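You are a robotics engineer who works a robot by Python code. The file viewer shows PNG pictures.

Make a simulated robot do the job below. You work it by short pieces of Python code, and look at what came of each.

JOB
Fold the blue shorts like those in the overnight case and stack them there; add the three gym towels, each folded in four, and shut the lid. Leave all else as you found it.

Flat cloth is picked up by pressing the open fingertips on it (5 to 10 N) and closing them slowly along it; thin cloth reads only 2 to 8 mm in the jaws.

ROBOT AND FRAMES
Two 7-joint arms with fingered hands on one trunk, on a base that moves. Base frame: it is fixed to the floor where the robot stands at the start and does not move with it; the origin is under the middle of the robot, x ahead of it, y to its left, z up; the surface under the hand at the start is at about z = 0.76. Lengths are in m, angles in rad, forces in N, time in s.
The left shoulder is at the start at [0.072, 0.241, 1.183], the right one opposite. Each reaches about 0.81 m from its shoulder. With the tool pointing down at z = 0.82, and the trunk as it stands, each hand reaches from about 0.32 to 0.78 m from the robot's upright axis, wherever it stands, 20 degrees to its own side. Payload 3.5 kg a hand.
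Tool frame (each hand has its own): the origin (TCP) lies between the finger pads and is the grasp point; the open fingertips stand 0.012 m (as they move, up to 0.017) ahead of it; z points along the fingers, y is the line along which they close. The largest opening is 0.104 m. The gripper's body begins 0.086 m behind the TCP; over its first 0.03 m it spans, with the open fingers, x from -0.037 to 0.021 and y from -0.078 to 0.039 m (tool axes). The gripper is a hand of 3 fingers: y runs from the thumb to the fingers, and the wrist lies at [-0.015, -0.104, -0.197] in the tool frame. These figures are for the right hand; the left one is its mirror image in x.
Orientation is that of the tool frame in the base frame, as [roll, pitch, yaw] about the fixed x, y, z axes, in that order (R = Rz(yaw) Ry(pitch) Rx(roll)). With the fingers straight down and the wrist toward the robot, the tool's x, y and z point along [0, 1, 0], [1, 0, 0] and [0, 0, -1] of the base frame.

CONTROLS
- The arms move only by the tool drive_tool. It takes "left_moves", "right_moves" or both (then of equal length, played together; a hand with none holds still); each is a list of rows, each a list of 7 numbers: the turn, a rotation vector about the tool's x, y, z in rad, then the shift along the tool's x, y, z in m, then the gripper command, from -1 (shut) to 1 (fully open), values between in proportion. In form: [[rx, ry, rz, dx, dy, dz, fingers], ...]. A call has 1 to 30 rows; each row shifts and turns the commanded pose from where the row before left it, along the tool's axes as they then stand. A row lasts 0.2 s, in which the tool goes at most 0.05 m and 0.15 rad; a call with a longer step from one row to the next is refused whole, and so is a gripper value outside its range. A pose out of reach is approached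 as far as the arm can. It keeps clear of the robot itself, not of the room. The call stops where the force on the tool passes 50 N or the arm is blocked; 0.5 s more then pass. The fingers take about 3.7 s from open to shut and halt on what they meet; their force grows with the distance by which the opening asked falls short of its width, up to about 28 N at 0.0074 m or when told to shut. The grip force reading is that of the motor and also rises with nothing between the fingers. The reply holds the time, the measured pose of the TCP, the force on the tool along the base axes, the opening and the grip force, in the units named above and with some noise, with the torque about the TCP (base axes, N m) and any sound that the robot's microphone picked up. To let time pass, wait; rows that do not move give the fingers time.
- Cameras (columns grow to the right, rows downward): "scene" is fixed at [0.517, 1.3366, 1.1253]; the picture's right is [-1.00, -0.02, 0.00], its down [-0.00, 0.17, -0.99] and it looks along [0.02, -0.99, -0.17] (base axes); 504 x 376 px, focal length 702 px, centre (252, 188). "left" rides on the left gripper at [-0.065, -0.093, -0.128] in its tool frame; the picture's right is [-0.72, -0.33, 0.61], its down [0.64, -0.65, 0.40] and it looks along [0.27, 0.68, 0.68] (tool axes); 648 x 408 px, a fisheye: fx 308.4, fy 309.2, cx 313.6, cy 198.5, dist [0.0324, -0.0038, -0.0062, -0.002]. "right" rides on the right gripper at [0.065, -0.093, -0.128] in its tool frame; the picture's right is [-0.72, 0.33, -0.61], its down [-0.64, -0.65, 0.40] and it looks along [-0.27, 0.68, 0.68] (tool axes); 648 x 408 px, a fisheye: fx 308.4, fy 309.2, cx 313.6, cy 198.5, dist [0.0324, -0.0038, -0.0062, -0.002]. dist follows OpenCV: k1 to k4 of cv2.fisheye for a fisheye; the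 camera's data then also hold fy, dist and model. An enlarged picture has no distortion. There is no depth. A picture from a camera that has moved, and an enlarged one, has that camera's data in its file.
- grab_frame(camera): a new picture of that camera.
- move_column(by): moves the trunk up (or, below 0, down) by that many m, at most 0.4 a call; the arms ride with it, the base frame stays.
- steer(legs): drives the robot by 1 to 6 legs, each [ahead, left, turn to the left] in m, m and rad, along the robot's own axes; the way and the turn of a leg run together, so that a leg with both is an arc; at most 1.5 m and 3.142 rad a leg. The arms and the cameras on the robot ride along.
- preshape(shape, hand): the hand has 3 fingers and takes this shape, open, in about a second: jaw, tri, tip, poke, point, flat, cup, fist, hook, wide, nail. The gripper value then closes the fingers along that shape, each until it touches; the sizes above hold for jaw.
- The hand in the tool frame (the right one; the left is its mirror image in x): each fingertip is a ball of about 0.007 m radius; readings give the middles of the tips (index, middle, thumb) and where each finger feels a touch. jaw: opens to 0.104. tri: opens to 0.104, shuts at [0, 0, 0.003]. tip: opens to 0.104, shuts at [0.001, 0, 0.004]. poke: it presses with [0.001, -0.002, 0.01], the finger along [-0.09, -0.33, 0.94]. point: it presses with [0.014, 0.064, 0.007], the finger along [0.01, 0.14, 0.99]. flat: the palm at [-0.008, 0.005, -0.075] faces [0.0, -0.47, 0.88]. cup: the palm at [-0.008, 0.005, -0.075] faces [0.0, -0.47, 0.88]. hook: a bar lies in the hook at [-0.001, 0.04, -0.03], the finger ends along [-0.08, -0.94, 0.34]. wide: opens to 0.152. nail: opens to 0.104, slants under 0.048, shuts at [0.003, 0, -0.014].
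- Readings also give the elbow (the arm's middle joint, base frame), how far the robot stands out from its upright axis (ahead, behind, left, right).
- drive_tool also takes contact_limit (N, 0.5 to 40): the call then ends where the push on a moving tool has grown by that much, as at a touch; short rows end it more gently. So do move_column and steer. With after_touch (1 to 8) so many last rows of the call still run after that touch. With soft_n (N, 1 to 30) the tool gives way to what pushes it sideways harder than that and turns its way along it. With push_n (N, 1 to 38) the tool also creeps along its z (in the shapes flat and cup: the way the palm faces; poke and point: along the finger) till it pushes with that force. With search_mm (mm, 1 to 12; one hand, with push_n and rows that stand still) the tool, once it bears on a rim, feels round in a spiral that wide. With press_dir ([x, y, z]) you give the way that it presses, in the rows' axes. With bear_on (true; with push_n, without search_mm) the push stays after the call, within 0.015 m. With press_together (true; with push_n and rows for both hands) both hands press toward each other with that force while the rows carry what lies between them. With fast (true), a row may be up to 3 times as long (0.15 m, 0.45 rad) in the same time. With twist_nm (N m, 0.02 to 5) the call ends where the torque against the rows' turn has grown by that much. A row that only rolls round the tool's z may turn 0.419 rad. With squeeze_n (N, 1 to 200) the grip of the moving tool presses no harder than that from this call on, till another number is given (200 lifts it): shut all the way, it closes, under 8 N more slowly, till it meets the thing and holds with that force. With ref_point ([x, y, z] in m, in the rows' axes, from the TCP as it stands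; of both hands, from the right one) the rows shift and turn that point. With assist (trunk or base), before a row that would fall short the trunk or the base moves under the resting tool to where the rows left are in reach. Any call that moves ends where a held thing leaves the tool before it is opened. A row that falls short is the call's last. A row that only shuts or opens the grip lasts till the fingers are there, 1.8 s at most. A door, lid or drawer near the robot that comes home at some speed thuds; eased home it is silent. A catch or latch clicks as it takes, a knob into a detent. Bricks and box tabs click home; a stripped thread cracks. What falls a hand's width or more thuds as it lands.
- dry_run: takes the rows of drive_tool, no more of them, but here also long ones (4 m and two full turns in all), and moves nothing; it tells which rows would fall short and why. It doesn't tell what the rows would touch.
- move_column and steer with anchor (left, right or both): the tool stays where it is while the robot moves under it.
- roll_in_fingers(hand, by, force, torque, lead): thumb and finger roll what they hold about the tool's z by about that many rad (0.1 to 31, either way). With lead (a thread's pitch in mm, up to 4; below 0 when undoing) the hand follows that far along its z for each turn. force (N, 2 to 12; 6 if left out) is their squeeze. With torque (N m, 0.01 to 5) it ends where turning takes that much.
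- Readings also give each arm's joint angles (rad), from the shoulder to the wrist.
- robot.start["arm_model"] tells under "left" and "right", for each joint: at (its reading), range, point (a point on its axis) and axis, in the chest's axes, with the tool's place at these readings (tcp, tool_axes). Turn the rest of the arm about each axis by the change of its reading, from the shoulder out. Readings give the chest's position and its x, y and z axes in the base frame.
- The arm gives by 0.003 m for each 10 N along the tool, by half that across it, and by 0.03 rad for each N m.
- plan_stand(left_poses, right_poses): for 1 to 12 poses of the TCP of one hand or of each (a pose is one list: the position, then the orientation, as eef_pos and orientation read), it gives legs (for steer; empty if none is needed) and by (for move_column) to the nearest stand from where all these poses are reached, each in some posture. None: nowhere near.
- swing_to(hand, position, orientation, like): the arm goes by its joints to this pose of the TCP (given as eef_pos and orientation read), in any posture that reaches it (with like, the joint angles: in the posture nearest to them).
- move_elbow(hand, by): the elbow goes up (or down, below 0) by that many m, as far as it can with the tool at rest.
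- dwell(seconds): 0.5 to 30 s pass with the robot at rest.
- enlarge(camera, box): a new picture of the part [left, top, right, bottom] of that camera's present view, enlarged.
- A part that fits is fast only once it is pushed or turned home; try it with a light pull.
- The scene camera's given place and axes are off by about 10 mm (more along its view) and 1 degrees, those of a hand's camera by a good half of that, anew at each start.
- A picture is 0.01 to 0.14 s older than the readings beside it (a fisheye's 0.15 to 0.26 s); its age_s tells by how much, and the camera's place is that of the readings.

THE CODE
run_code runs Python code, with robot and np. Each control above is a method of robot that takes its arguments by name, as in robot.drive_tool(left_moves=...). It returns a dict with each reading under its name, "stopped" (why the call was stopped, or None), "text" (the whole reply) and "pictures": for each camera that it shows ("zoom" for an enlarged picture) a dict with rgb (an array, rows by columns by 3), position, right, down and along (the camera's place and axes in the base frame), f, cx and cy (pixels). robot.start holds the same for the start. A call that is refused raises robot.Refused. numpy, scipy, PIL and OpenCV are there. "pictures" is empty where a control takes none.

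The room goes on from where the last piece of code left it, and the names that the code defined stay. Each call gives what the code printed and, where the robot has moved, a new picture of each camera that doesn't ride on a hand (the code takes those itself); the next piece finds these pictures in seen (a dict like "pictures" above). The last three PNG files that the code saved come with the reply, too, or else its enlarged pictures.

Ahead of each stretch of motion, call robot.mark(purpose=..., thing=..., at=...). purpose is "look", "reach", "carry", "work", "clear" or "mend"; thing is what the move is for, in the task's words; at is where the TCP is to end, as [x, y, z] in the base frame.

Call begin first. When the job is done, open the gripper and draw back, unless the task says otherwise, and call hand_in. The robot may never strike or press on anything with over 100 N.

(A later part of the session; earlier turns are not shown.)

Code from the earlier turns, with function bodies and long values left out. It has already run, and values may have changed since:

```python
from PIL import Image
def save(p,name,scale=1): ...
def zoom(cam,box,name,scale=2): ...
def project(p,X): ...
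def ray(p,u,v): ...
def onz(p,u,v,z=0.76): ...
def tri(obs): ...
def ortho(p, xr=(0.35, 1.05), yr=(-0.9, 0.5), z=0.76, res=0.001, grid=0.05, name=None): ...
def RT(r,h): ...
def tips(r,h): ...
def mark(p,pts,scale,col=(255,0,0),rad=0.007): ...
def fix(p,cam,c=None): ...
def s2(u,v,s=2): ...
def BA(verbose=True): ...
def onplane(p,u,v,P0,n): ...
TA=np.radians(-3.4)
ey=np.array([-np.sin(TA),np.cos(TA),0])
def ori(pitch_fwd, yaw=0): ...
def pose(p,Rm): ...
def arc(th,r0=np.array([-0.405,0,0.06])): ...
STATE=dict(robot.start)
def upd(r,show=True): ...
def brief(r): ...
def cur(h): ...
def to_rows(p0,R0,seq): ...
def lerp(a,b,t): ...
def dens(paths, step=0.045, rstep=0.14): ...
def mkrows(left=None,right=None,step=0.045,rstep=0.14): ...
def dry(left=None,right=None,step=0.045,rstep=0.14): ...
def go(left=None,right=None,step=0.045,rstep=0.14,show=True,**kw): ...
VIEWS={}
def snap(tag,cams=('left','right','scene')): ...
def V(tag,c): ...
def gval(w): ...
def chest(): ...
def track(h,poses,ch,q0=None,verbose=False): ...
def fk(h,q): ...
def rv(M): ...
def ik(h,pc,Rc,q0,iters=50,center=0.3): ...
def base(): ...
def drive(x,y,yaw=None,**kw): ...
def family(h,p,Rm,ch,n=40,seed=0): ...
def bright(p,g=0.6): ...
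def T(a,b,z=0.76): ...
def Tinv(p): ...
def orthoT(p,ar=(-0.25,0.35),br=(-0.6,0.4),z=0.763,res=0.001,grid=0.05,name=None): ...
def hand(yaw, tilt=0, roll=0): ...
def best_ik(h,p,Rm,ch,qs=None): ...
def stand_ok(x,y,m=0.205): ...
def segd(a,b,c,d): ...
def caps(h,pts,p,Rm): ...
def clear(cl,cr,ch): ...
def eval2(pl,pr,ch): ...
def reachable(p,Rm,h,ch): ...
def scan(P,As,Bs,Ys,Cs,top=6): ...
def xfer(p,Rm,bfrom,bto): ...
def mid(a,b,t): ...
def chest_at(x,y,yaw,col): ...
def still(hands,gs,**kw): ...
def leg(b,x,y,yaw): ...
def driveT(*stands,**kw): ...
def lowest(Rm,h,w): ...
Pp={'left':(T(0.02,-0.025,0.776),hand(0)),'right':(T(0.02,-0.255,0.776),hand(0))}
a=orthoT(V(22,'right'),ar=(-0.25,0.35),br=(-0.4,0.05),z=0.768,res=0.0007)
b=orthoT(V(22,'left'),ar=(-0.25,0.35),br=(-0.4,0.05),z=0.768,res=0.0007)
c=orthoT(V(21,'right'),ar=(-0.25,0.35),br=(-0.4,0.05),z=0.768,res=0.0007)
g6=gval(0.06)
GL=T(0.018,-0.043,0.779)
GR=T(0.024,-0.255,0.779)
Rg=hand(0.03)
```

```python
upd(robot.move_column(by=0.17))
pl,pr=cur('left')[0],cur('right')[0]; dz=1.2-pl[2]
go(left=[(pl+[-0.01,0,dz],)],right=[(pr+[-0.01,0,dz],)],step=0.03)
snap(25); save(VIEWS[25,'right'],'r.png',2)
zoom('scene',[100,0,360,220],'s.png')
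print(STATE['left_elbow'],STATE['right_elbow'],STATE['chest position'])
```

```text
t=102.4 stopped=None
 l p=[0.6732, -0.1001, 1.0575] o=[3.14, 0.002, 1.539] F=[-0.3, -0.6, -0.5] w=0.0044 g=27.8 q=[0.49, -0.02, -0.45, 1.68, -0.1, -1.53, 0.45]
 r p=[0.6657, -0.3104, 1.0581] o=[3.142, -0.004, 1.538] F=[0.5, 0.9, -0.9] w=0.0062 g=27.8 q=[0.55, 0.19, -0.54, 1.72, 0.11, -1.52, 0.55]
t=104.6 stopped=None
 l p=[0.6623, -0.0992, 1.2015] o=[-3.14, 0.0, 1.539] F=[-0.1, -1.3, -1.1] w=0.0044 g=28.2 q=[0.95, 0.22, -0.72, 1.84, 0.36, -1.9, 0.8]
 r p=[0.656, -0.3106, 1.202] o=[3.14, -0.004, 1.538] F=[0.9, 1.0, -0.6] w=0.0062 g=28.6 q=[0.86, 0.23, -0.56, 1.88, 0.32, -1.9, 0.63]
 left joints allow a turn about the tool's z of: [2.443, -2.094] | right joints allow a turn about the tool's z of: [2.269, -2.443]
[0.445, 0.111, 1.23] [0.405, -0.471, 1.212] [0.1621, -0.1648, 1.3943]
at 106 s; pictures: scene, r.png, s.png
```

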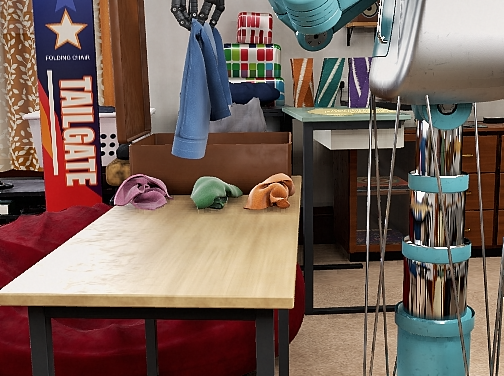

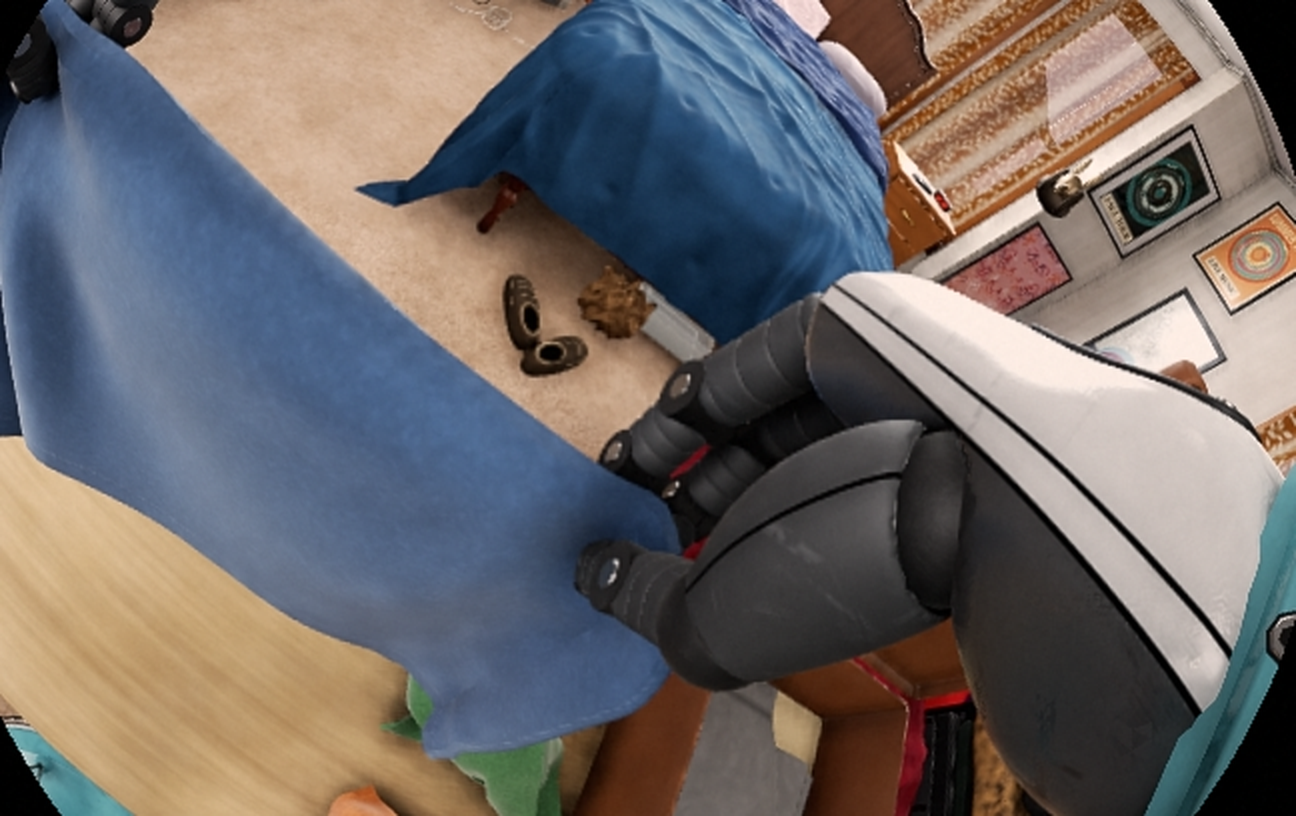

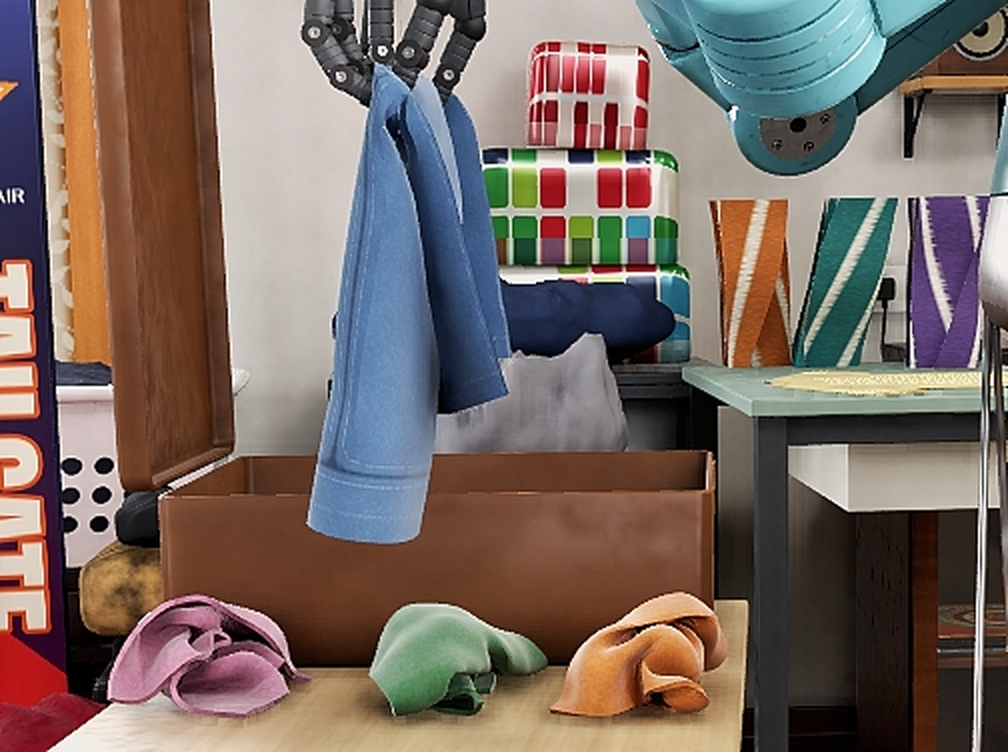

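```python
z=fix(robot.enlarge(camera='scene',box=[100,0,360,220])['pictures']['zoom'],'scene')
for nm,uv,b in(('waist outer',(307,525),-0.03),('waist inner',(422,535),-0.02),('hem near in',(440,412),-0.035),('hem near out',(506,395),-0.05),('hem far',(510,355),-0.3)):
    print(nm,Tinv(onplane(z,*s2(*uv),T(0,b),ey)))
print(Tinv(cur('left')[0]),Tinv(cur('right')[0]))
ch=chest_at(*T(-0.46,-0.715)[:2],TA,0.208)
for a_,z_,tl in((0.22,1.16,0.5),(0.24,1.05,0.5),(0.2,0.98,0.5),(0.1,0.89,0.4),(0.0,0.81,0.3)):
  for col in(0.208,0.1):
    m,c,bl,br=eval2((T(a_,-0.618,z_),hand(0.03,tl)),(T(a_,-0.83,z_),hand(0.03,tl)),chest_at(*T(-0.46,-0.715)[:2],TA,col)); print(a_,z_,col,round(m,2),round(c,2),Tinv(br[2][3]),end=' | ')
  print()
driveT((-0.46,-0.712,0.012))
```

```text
waist outer [ 0.0628 -0.03    0.9448]
waist inner [-0.0084 -0.02    0.9395]
hem near in [-0.0192 -0.035   1.0115]
hem near out [-0.0574 -0.05    1.0201]
hem far [-0.0336 -0.3     1.0305]
[ 0.0079 -0.0444  1.2015] [ 0.0142 -0.2558  1.202 ]
0.22 1.16 0.208 0.57 0.04 [-0.1868 -1.0075  1.2136] | 0.22 1.16 0.1 0.61 0.04 [-0.1424 -1.0173  1.144 ] | 
0.24 1.05 0.208 0.46 0.04 [-0.1962 -0.9732  1.1957] | 0.24 1.05 0.1 0.57 0.04 [-0.1668 -1.007   1.1026] | 
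0.2 0.98 0.208 0.45 0.04 [-0.2321 -0.9702  1.1602] | 0.2 0.98 0.1 0.6 0.04 [-0.2082 -1.0149  1.0605] | 
0.1 0.89 0.208 0.51 0.04 [-0.3023 -0.9842  1.1178] | 0.1 0.89 0.1 0.66 0.04 [-0.2834 -1.0336  1.0173] | 
0.0 0.81 0.208 0.51 0.04 [-0.3657 -0.9843  1.0976] | 0.0 0.81 0.1 0.7 0.04 [-0.3575 -1.0432  0.9978] | 
t=110.0 stopped=None
 l p=[0.6685, -0.6727, 1.2013] o=[-3.14, 0.0, 1.543] F=[-0.1, -3.0, -1.1] w=0.0044 g=27.9 q=[0.95, 0.22, -0.72, 1.84, 0.36, -1.9, 0.8]
 r p=[0.663, -0.8841, 1.2017] o=[3.14, -0.004, 1.541] F=[0.6, 2.6, -0.4] w=0.0055 g=28.0 q=[0.86, 0.23, -0.56, 1.88, 0.32, -1.9, 0.63]
 base T [-0.4609 -0.7157] 0.018341194567807202 hands T [ 0.0481 -0.6165  1.2013] [ 0.0552 -0.8279  1.2017]
at 110 s; pictures: scene, 213_zoom.png
```

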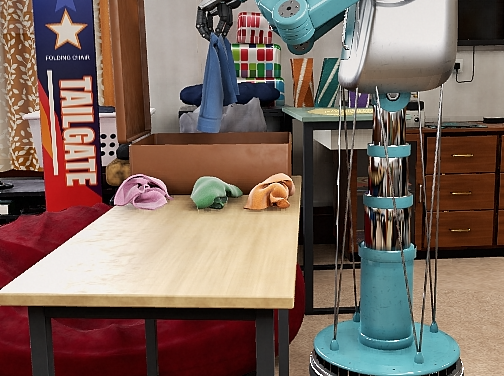

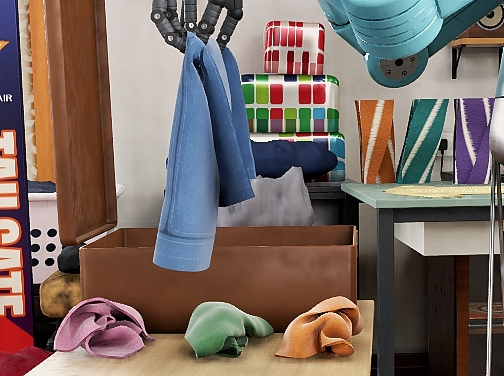

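```python
bL,bR=-0.617,-0.827
def two(path,yaw=0.03):
    return dict(left=[(T(a_-0.003,bL,z_),hand(yaw,tl)) for a_,z_,tl in path],right=[(T(a_+0.003,bR,z_),hand(yaw,tl)) for a_,z_,tl in path])
robot.mark(purpose='carry',thing='blue shorts',at=list(T(0.01,bR,0.815)))
P=two([(0.18,1.17,0.7)]); t=dry(**P,step=0.025)
if t.startswith('every'):
    go(**P,step=0.025,rstep=0.1)
    snap(26); save(VIEWS[26,'right'],'r.png',2); save(VIEWS[26,'left'],'l.png',2)
    z=fix(zoom('scene',[100,0,300,170],'s.png'),'scene')
```

```text
6 rows: every row is in reach
left fingertips at the last pose, as now bent (base frame): [[0.807, -0.689, 1.173], [0.807, -0.671, 1.173], [0.793, -0.683, 1.165]]
right fingertips at the last pose, as now bent (base frame): [[0.801, -0.888, 1.173], [0.798, -0.904, 1.173], [0.787, -0.893, 1.166]]
t=112.5 stopped=None
 l p=[0.7961, -0.6824, 1.1697] o=[2.445, -0.001, 1.544] F=[-1.9, -1.5, -2.1] w=0.0044 g=27.7 q=[0.78, 0.27, -0.88, 1.6, -0.35, -1.06, 1.06]
 r p=[0.7899, -0.8921, 1.1698] o=[2.442, -0.004, 1.543] F=[1.0, 2.1, 0.8] w=0.0055 g=28.8 q=[0.64, 0.27, -0.65, 1.65, -0.3, -0.93, 0.84]
 left joints allow a turn about the tool's z of: [1.222, -2.443] | right joints allow a turn about the tool's z of: [2.793, -1.222]
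at 114 s; pictures: scene, r.png, l.png, s.png
```

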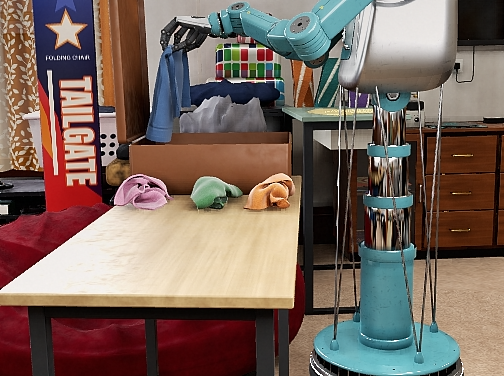

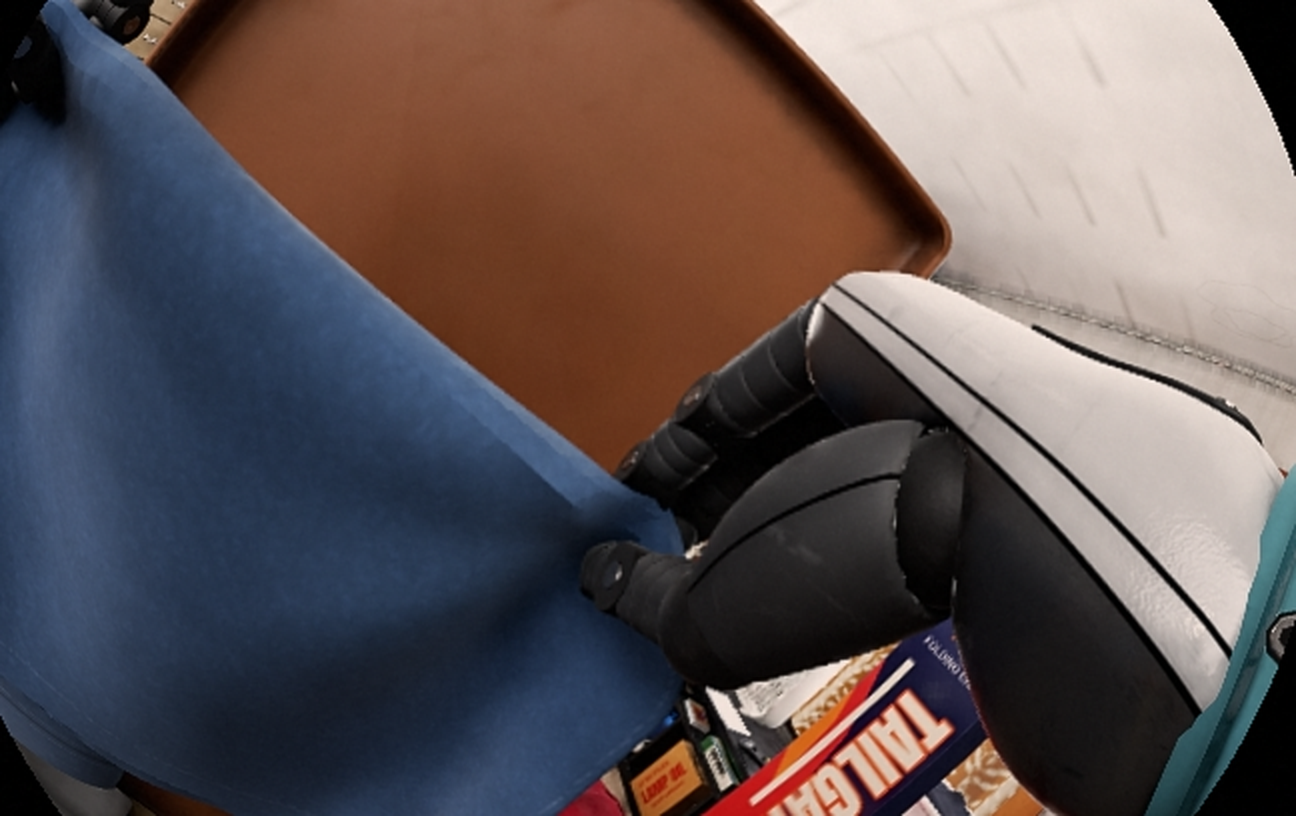

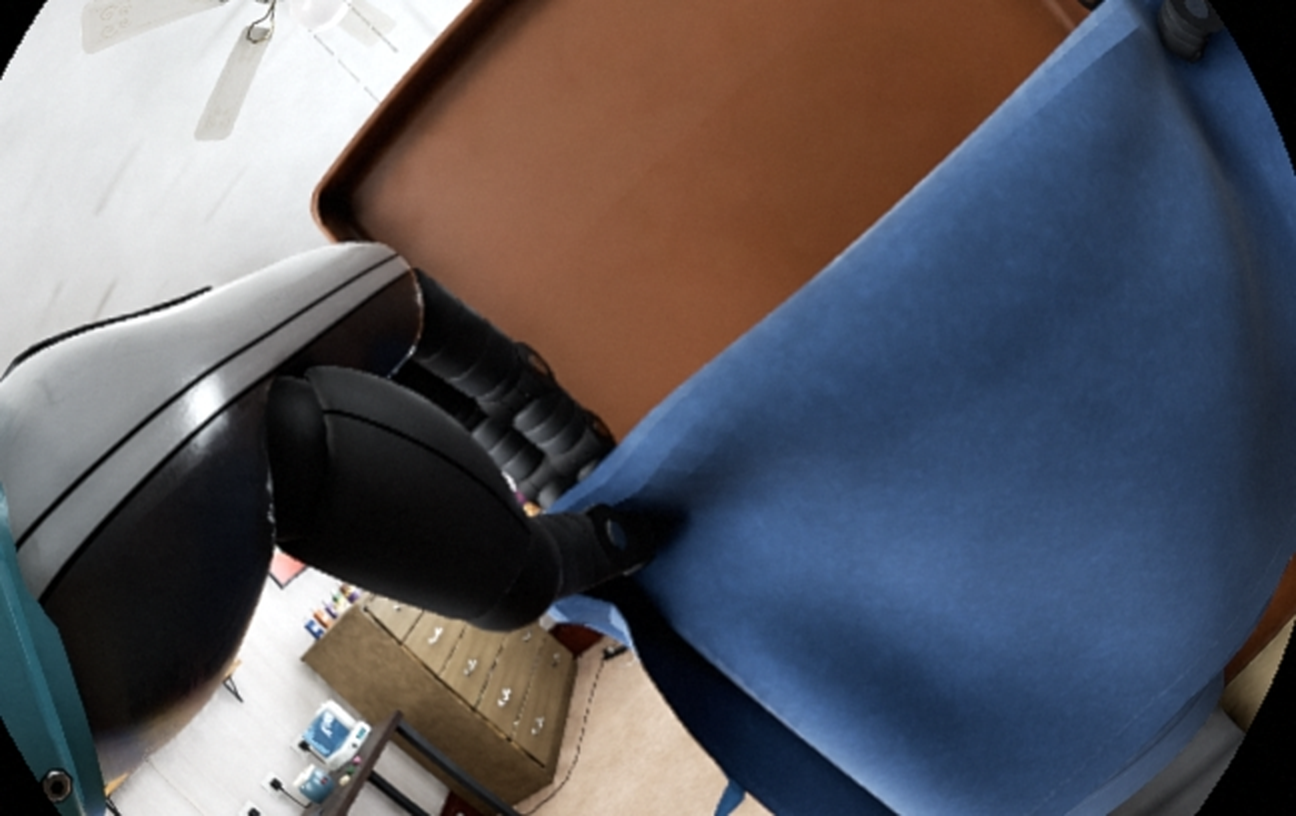

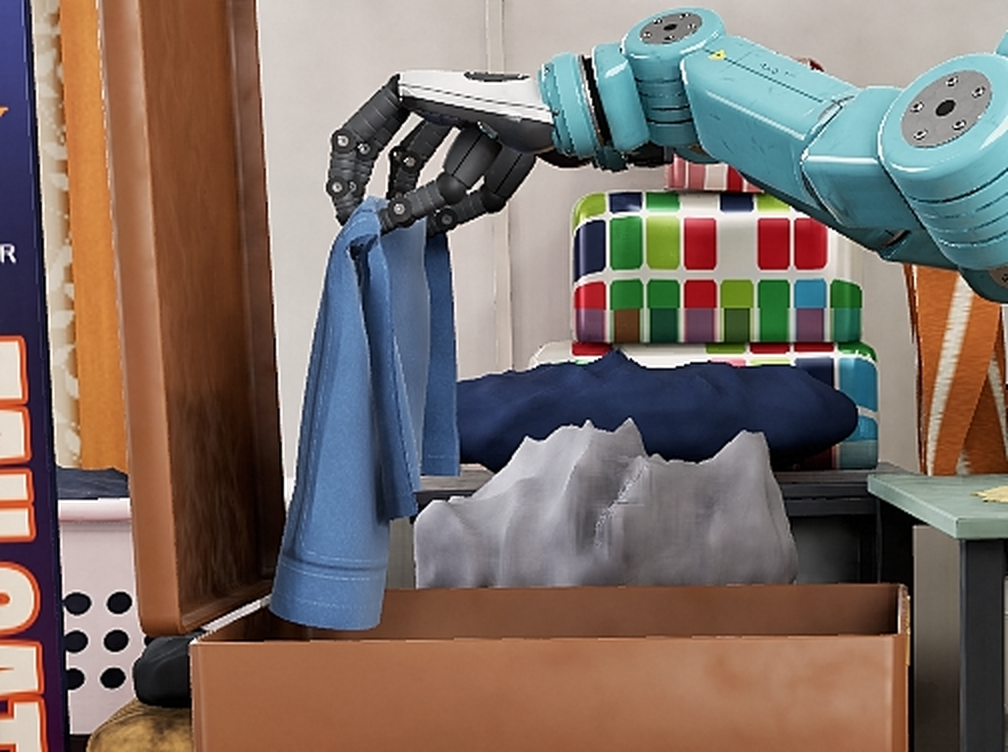

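```python
P=two([(0.19,1.11,0.7),(0.245,1.08,0.7),(0.25,1.045,0.7),(0.228,1.008,0.7),(0.207,0.975,0.68)]); t=dry(**P,step=0.02)
if t.startswith('every'):
    go(**P,step=0.018,rstep=0.1)
    snap(27); save(VIEWS[27,'right'],'r.png',2); save(VIEWS[27,'left'],'l.png',2)
    z=fix(zoom('scene',[100,40,300,190],'s.png'),'scene')
```

```text
15 rows: every row is in reach
left fingertips at the last pose, as now bent (base frame): [[0.835, -0.687, 0.978], [0.836, -0.672, 0.978], [0.821, -0.682, 0.97]]
right fingertips at the last pose, as now bent (base frame): [[0.829, -0.89, 0.979], [0.826, -0.905, 0.978], [0.815, -0.894, 0.972]]
t=118.8 stopped=None
 l p=[0.8245, -0.6832, 0.9755] o=[2.457, 0.0, 1.541] F=[-2.2, -2.4, -1.4] w=0.0044 g=27.5 q=[0.71, 0.03, -0.92, 0.76, -1.03, -0.58, 1.78]
 r p=[0.8178, -0.8932, 0.9752] o=[2.457, 0.003, 1.544] F=[0.6, 2.1, 1.5] w=0.0055 g=28.3 q=[0.58, 0.03, -0.54, 0.85, -1.18, -0.36, 1.57]
 left joints allow a turn about the tool's z of: [1.571, -0.524] | right joints allow a turn about the tool's z of: [0.873, -1.571]
at 119 s; pictures: scene, r.png, l.png, s.png
```

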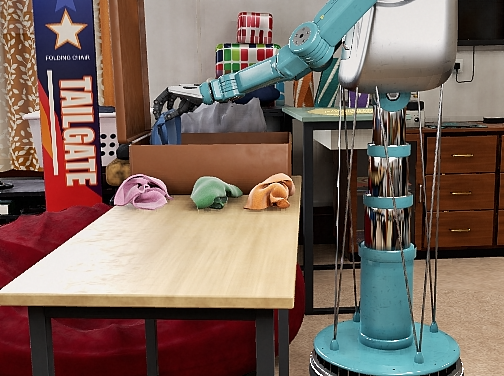

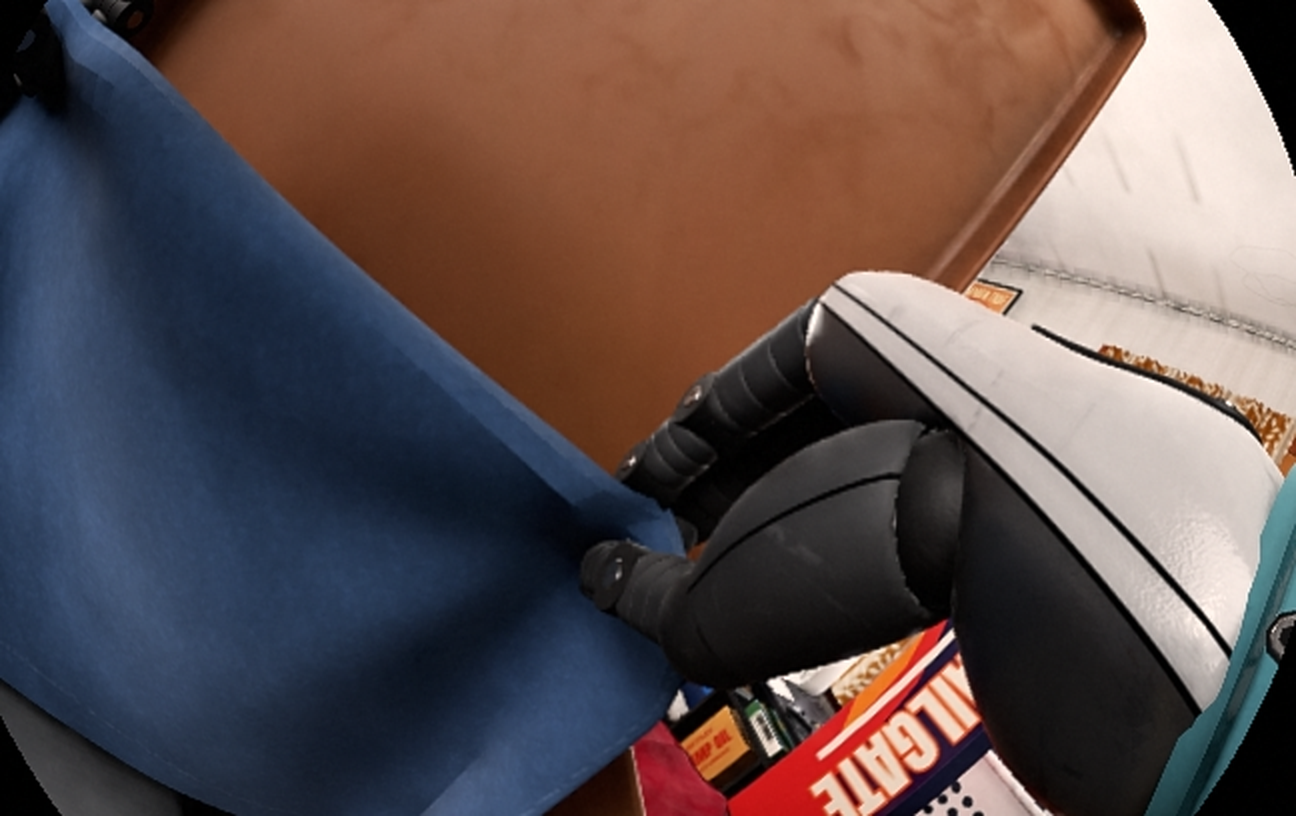

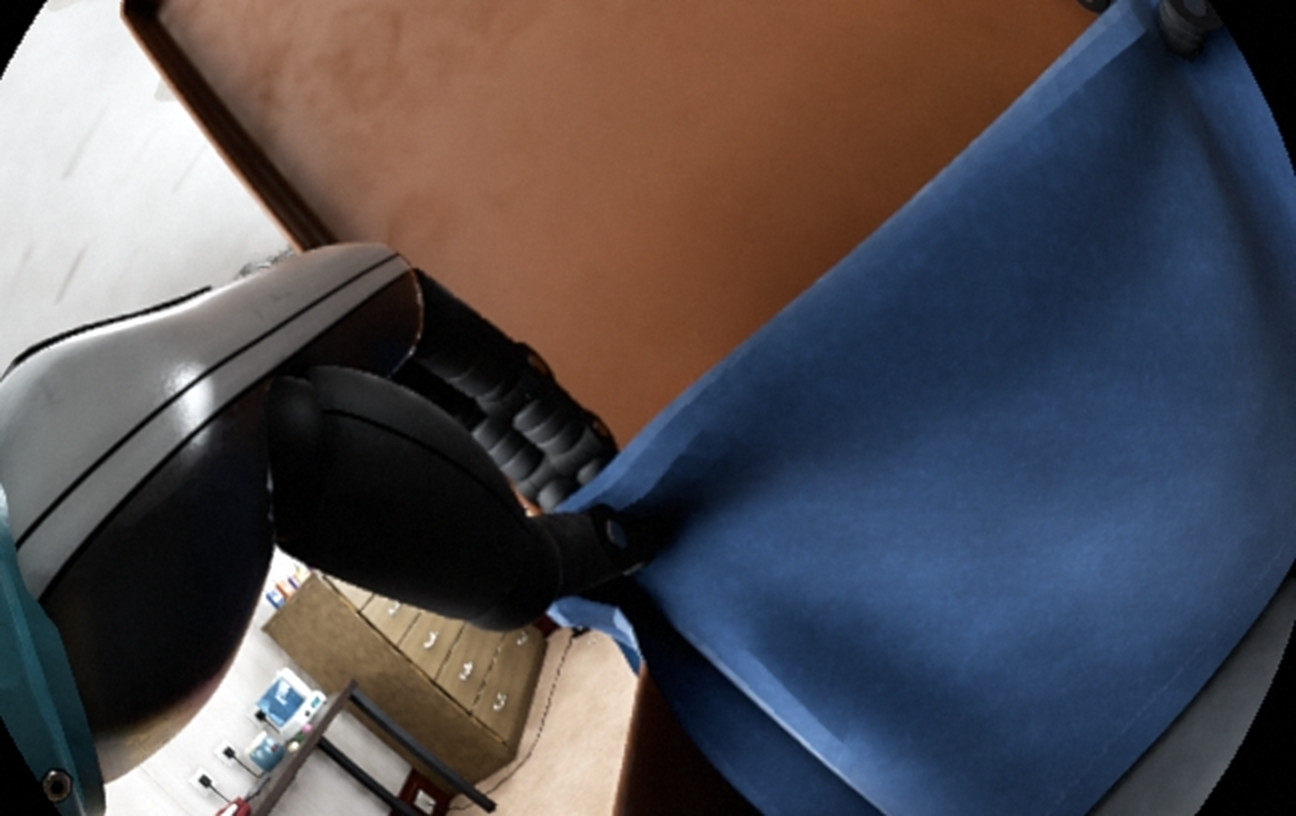

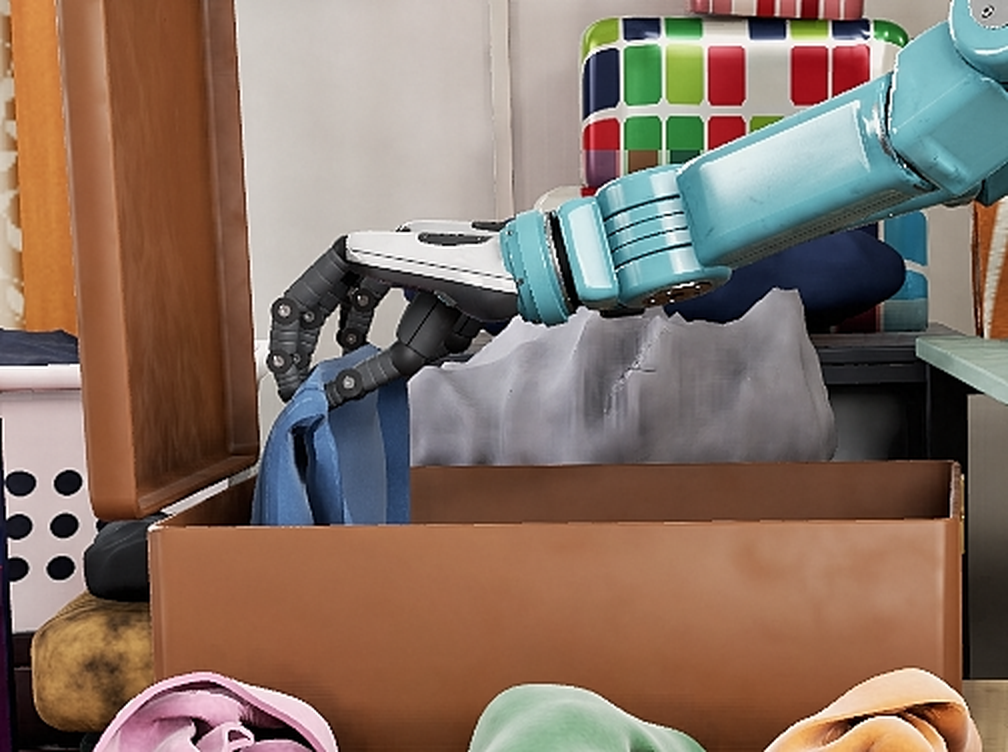

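```python
print(Tinv(onz(V(27,'right'),*s2(90,745),0.792)),Tinv(onz(V(27,'left'),*s2(1190,700),0.792)))
P=two([(0.155,0.95,0.6),(0.095,0.897,0.45)]); t=dry(**P,step=0.02)
if t.startswith('every'):
    go(**P,step=0.018,rstep=0.1)
    snap(28); save(bright(VIEWS[28,'right'],0.7),'r.png',2); save(bright(VIEWS[28,'left'],0.7),'l.png',2)
    print(STATE['left_elbow'],STATE['right_elbow'])
```

```text
[ 0.1928 -0.7412  0.792 ] [ 0.1902 -0.7222  0.792 ]
8 rows: every row is in reach
left fingertips at the last pose, as now bent (base frame): [[0.723, -0.679, 0.898], [0.724, -0.664, 0.898], [0.708, -0.674, 0.893]]
right fingertips at the last pose, as now bent (base frame): [[0.718, -0.882, 0.898], [0.714, -0.897, 0.898], [0.703, -0.886, 0.894]]
t=121.6 stopped=None
 l p=[0.7121, -0.6753, 0.8973] o=[2.69, 0.0, 1.538] F=[-1.4, -2.4, -1.4] w=0.0042 g=27.8 q=[0.46, 0.18, -0.96, 1.15, -0.69, -0.74, 1.45]
 r p=[0.706, -0.8858, 0.8976] o=[2.695, 0.003, 1.54] F=[0.9, 2.7, 0.9] w=0.0055 g=28.2 q=[0.32, 0.15, -0.64, 1.2, -0.68, -0.57, 1.16]
 left joints allow a turn about the tool's z of: [2.094, -0.873] | right joints allow a turn about the tool's z of: [0.524, -2.094]
[0.34, -0.476, 1.128] [0.287, -1.015, 1.113]
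at 122 s; pictures: scene, r.png, l.png
```

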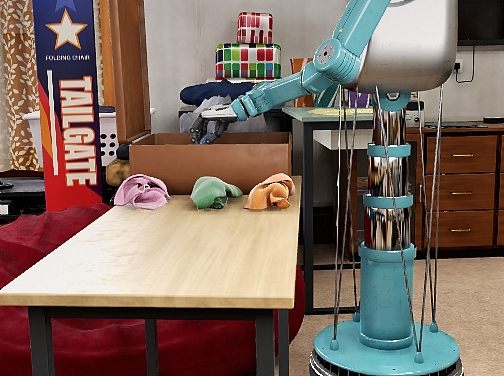

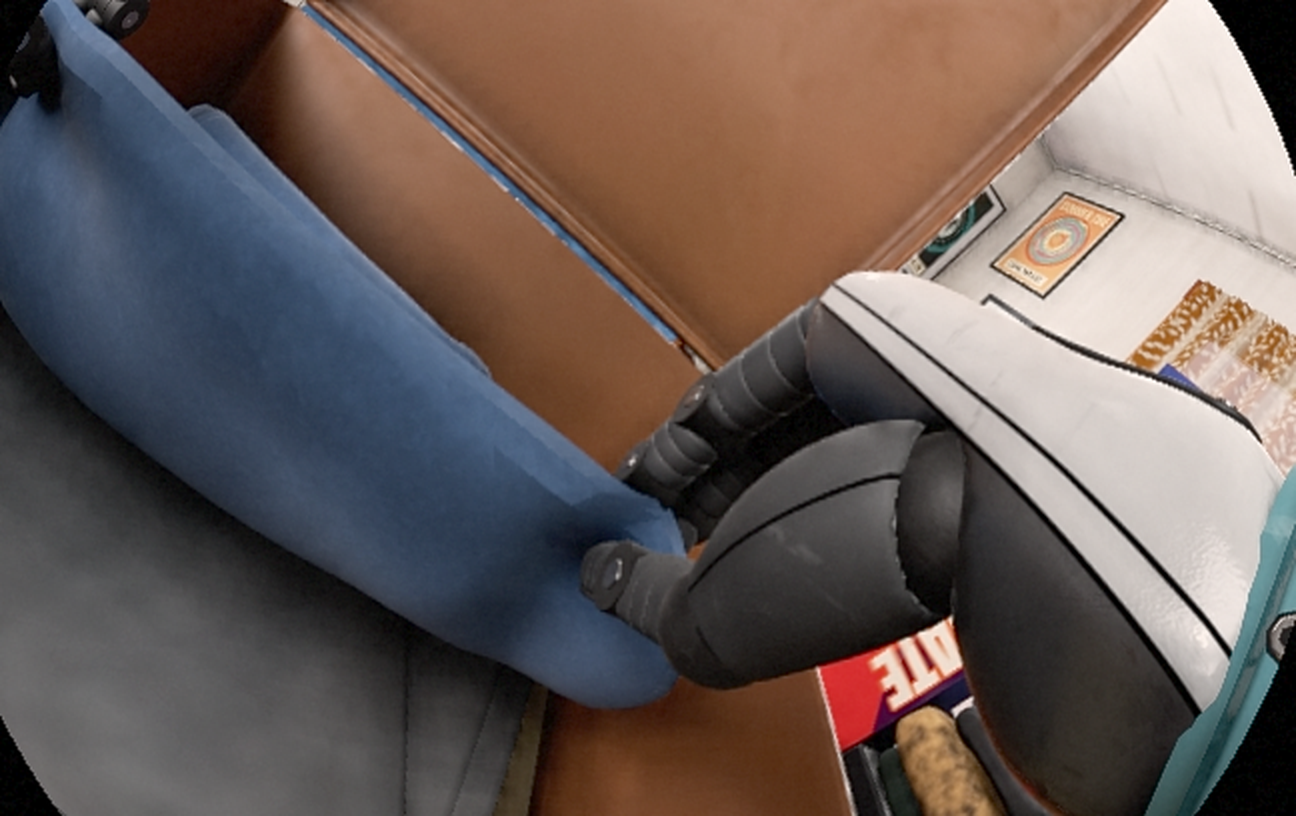

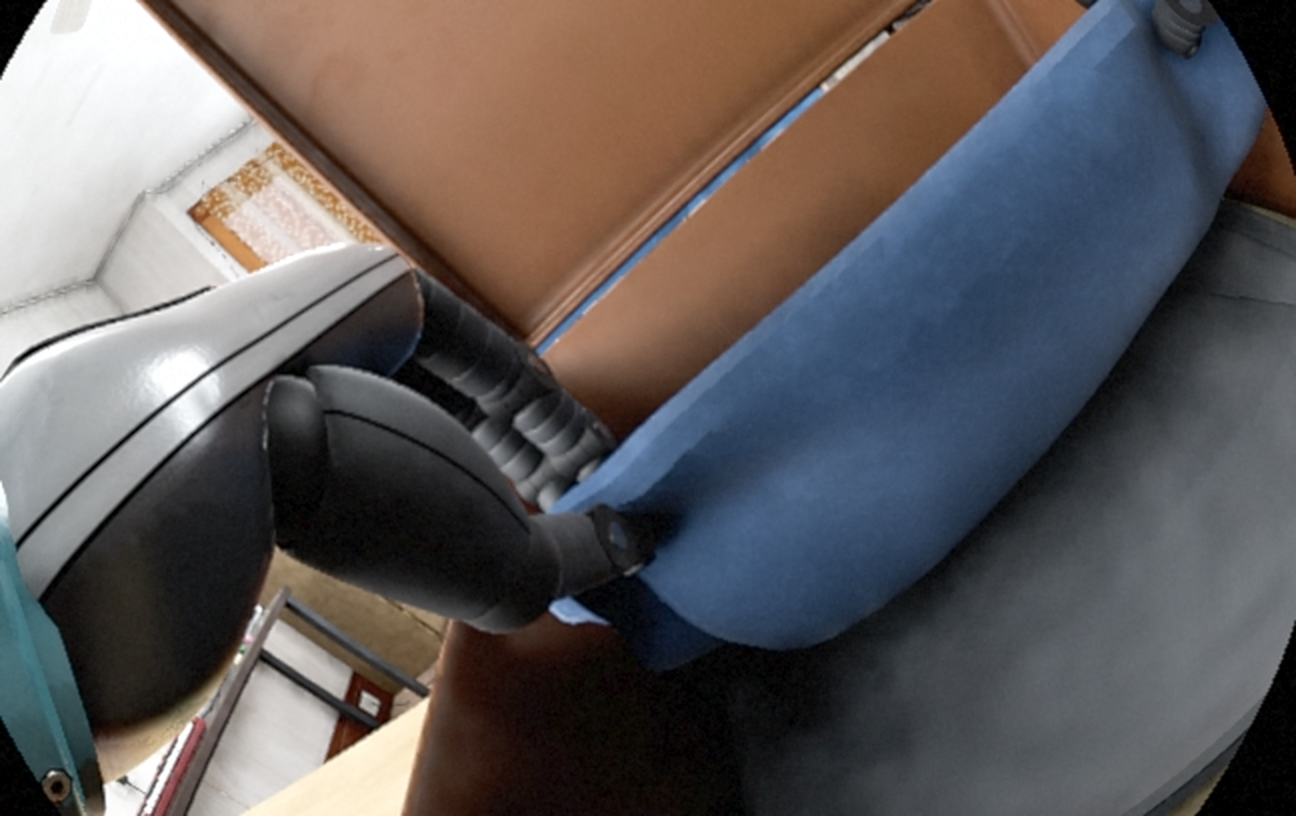

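```python
P=two([(0.045,0.853,0.33),(0.014,0.819,0.25)]); t=dry(**P,step=0.02)
if t.startswith('every'):
    go(**P,step=0.015,rstep=0.1)
    snap(29); save(bright(VIEWS[29,'right'],0.7),'r.png',2); save(bright(VIEWS[29,'left'],0.7),'l.png',2)
```

```text
7 rows: every row is in reach
left fingertips at the last pose, as now bent (base frame): [[0.642, -0.675, 0.817], [0.643, -0.66, 0.817], [0.626, -0.67, 0.816]]
right fingertips at the last pose, as now bent (base frame): [[0.637, -0.876, 0.817], [0.633, -0.892, 0.818], [0.621, -0.881, 0.817]]
t=124.2 stopped=None
 l p=[0.6326, -0.6711, 0.8205] o=[2.892, 0.005, 1.543] F=[1.5, -0.9, 2.6] w=0.0042 g=28.3 q=[0.35, 0.19, -0.99, 1.14, -0.57, -0.75, 1.41]
 r p=[0.6251, -0.8803, 0.8198] o=[2.889, -0.002, 1.54] F=[3.1, 0.6, 2.4] w=0.0055 g=27.8 q=[0.2, 0.15, -0.67, 1.19, -0.6, -0.59, 1.12]
 left joints allow a turn about the tool's z of: [1.92, -0.698] | right joints allow a turn about the tool's z of: [0.524, -1.92]
at 124 s; pictures: scene, r.png, l.png
```

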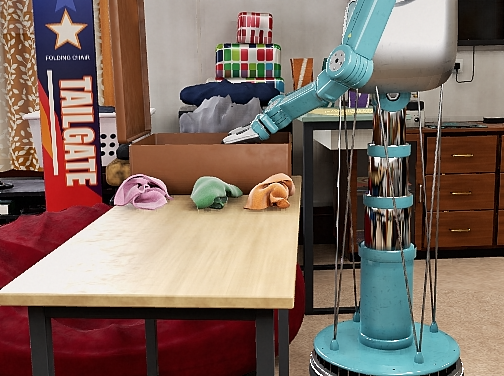

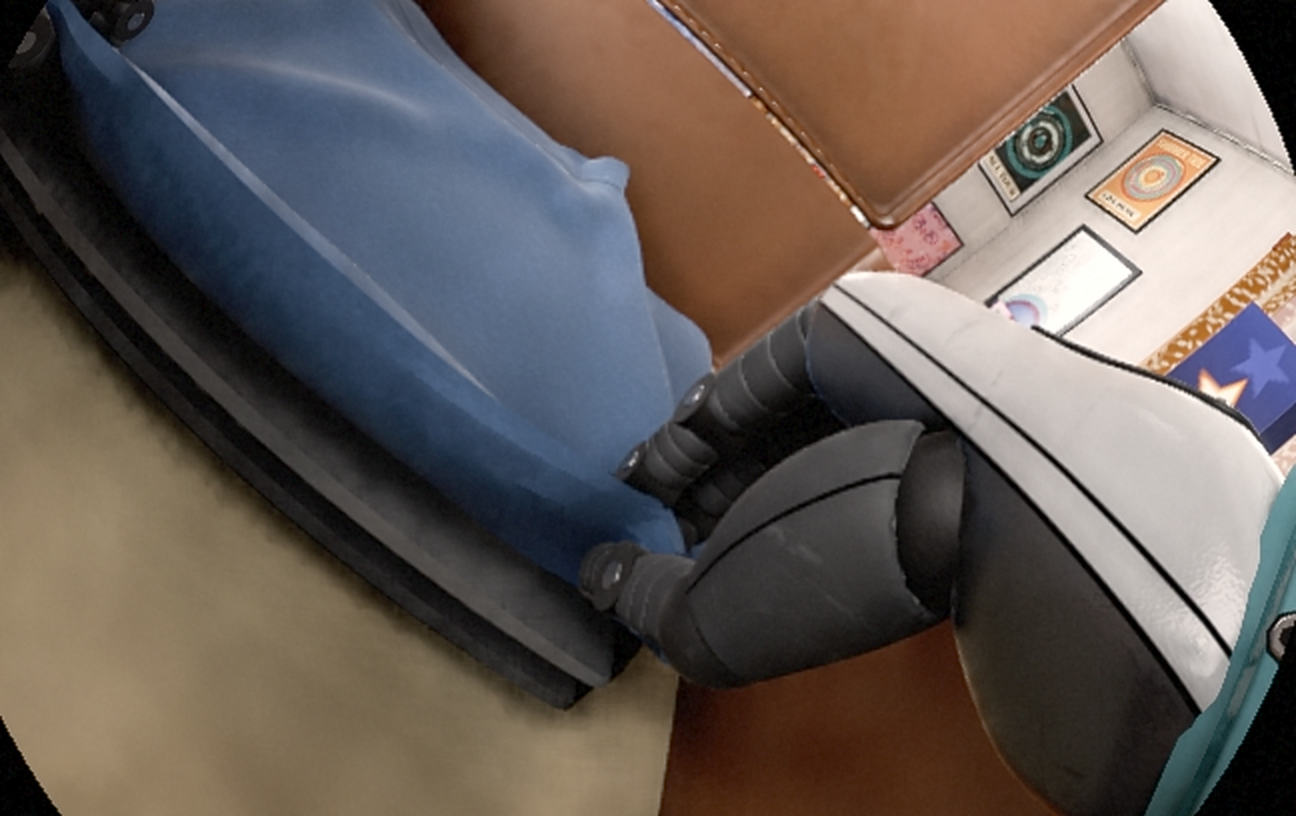

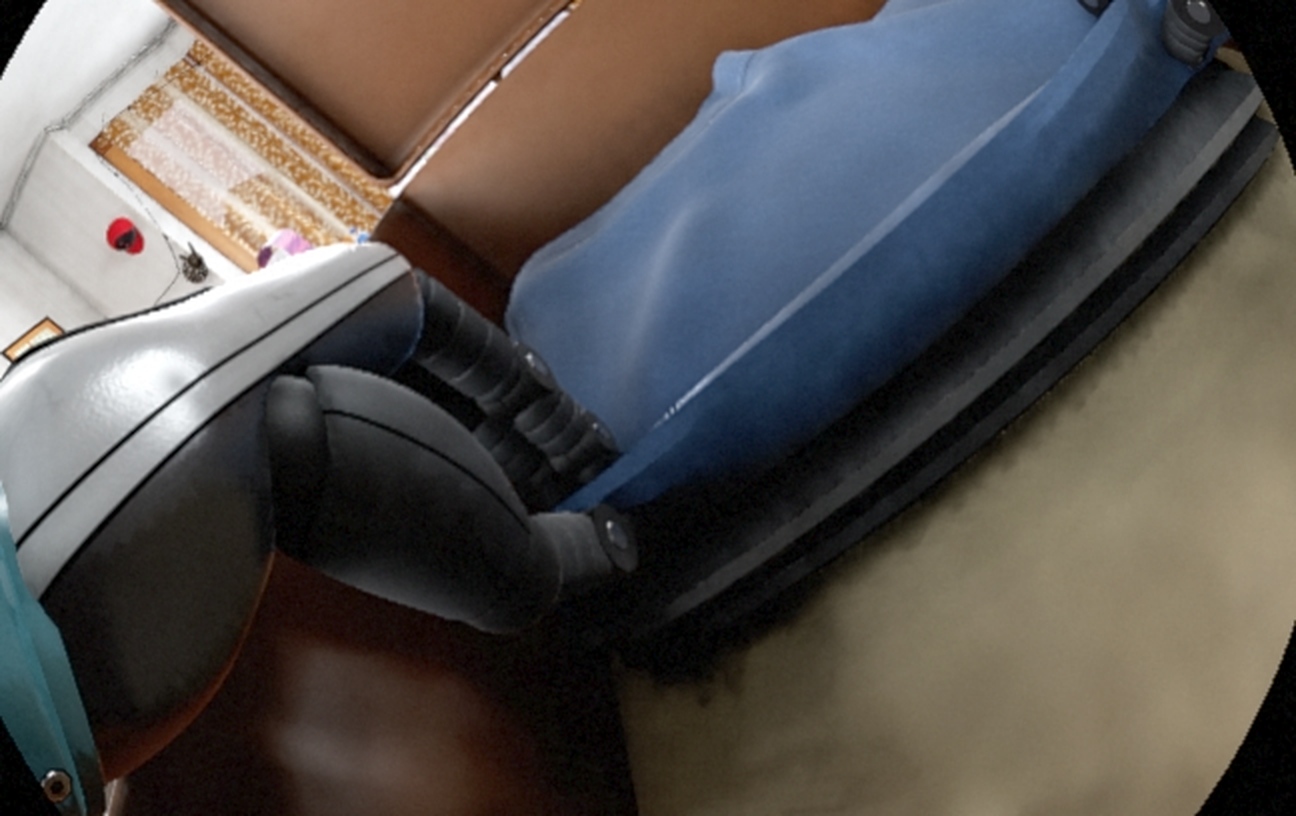

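```python
robot.mark(purpose='clear',thing='blue shorts',at=list(T(-0.03,-0.8,1.05)))
def two(path,yaw=0.03):
    return dict(left=[(T(a_-0.003,bL,z_),hand(yaw,tl),g) for a_,z_,tl,g in path],right=[(T(a_+0.003,bR,z_),hand(yaw,tl),g) for a_,z_,tl,g in path])
P=two([(0.011,0.823,0.25,gval(0.012)),(0.006,0.826,0.25,gval(0.022)),(0.003,0.83,0.25,gval(0.032)),(0.003,0.88,0.2,gval(0.04)),(-0.01,1.04,0.0,gval(0.05))])
go(**P,step=[0.01,0.01,0.01,0.02,0.045])
snap(30); save(bright(VIEWS[30,'right'],0.8),'r.png',2); save(bright(VIEWS[30,'left'],0.8),'l.png',2)
a=orthoT(bright(V(30,'right')),ar=(-0.2,0.35),br=(-0.95,-0.5),z=0.815,res=0.0007);b=orthoT(bright(V(30,'left')),ar=(-0.2,0.35),br=(-0.95,-0.5),z=0.815,res=0.0007)
Image.fromarray(np.hstack([a,b])).save('a.png')
```

```text
t=127.5 stopped=None
 l p=[0.6081, -0.6701, 1.0379] o=[3.142, -0.009, 1.541] F=[-0.5, -0.3, 0.0] w=0.0486 g=0.1 q=[0.54, 0.34, -0.86, 1.94, 0.1, -1.6, 0.91]
 r p=[0.6021, -0.8793, 1.039] o=[-3.138, 0.002, 1.541] F=[0.5, -0.6, 0.1] w=0.0491 g=0.0 q=[0.39, 0.29, -0.63, 1.98, 0.06, -1.58, 0.68]
 left joints allow a turn about the tool's z of: [3.84, -0.873] | right joints allow a turn about the tool's z of: [1.047, -3.84]
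at 127 s; pictures: scene, r.png, l.png, a.png
```

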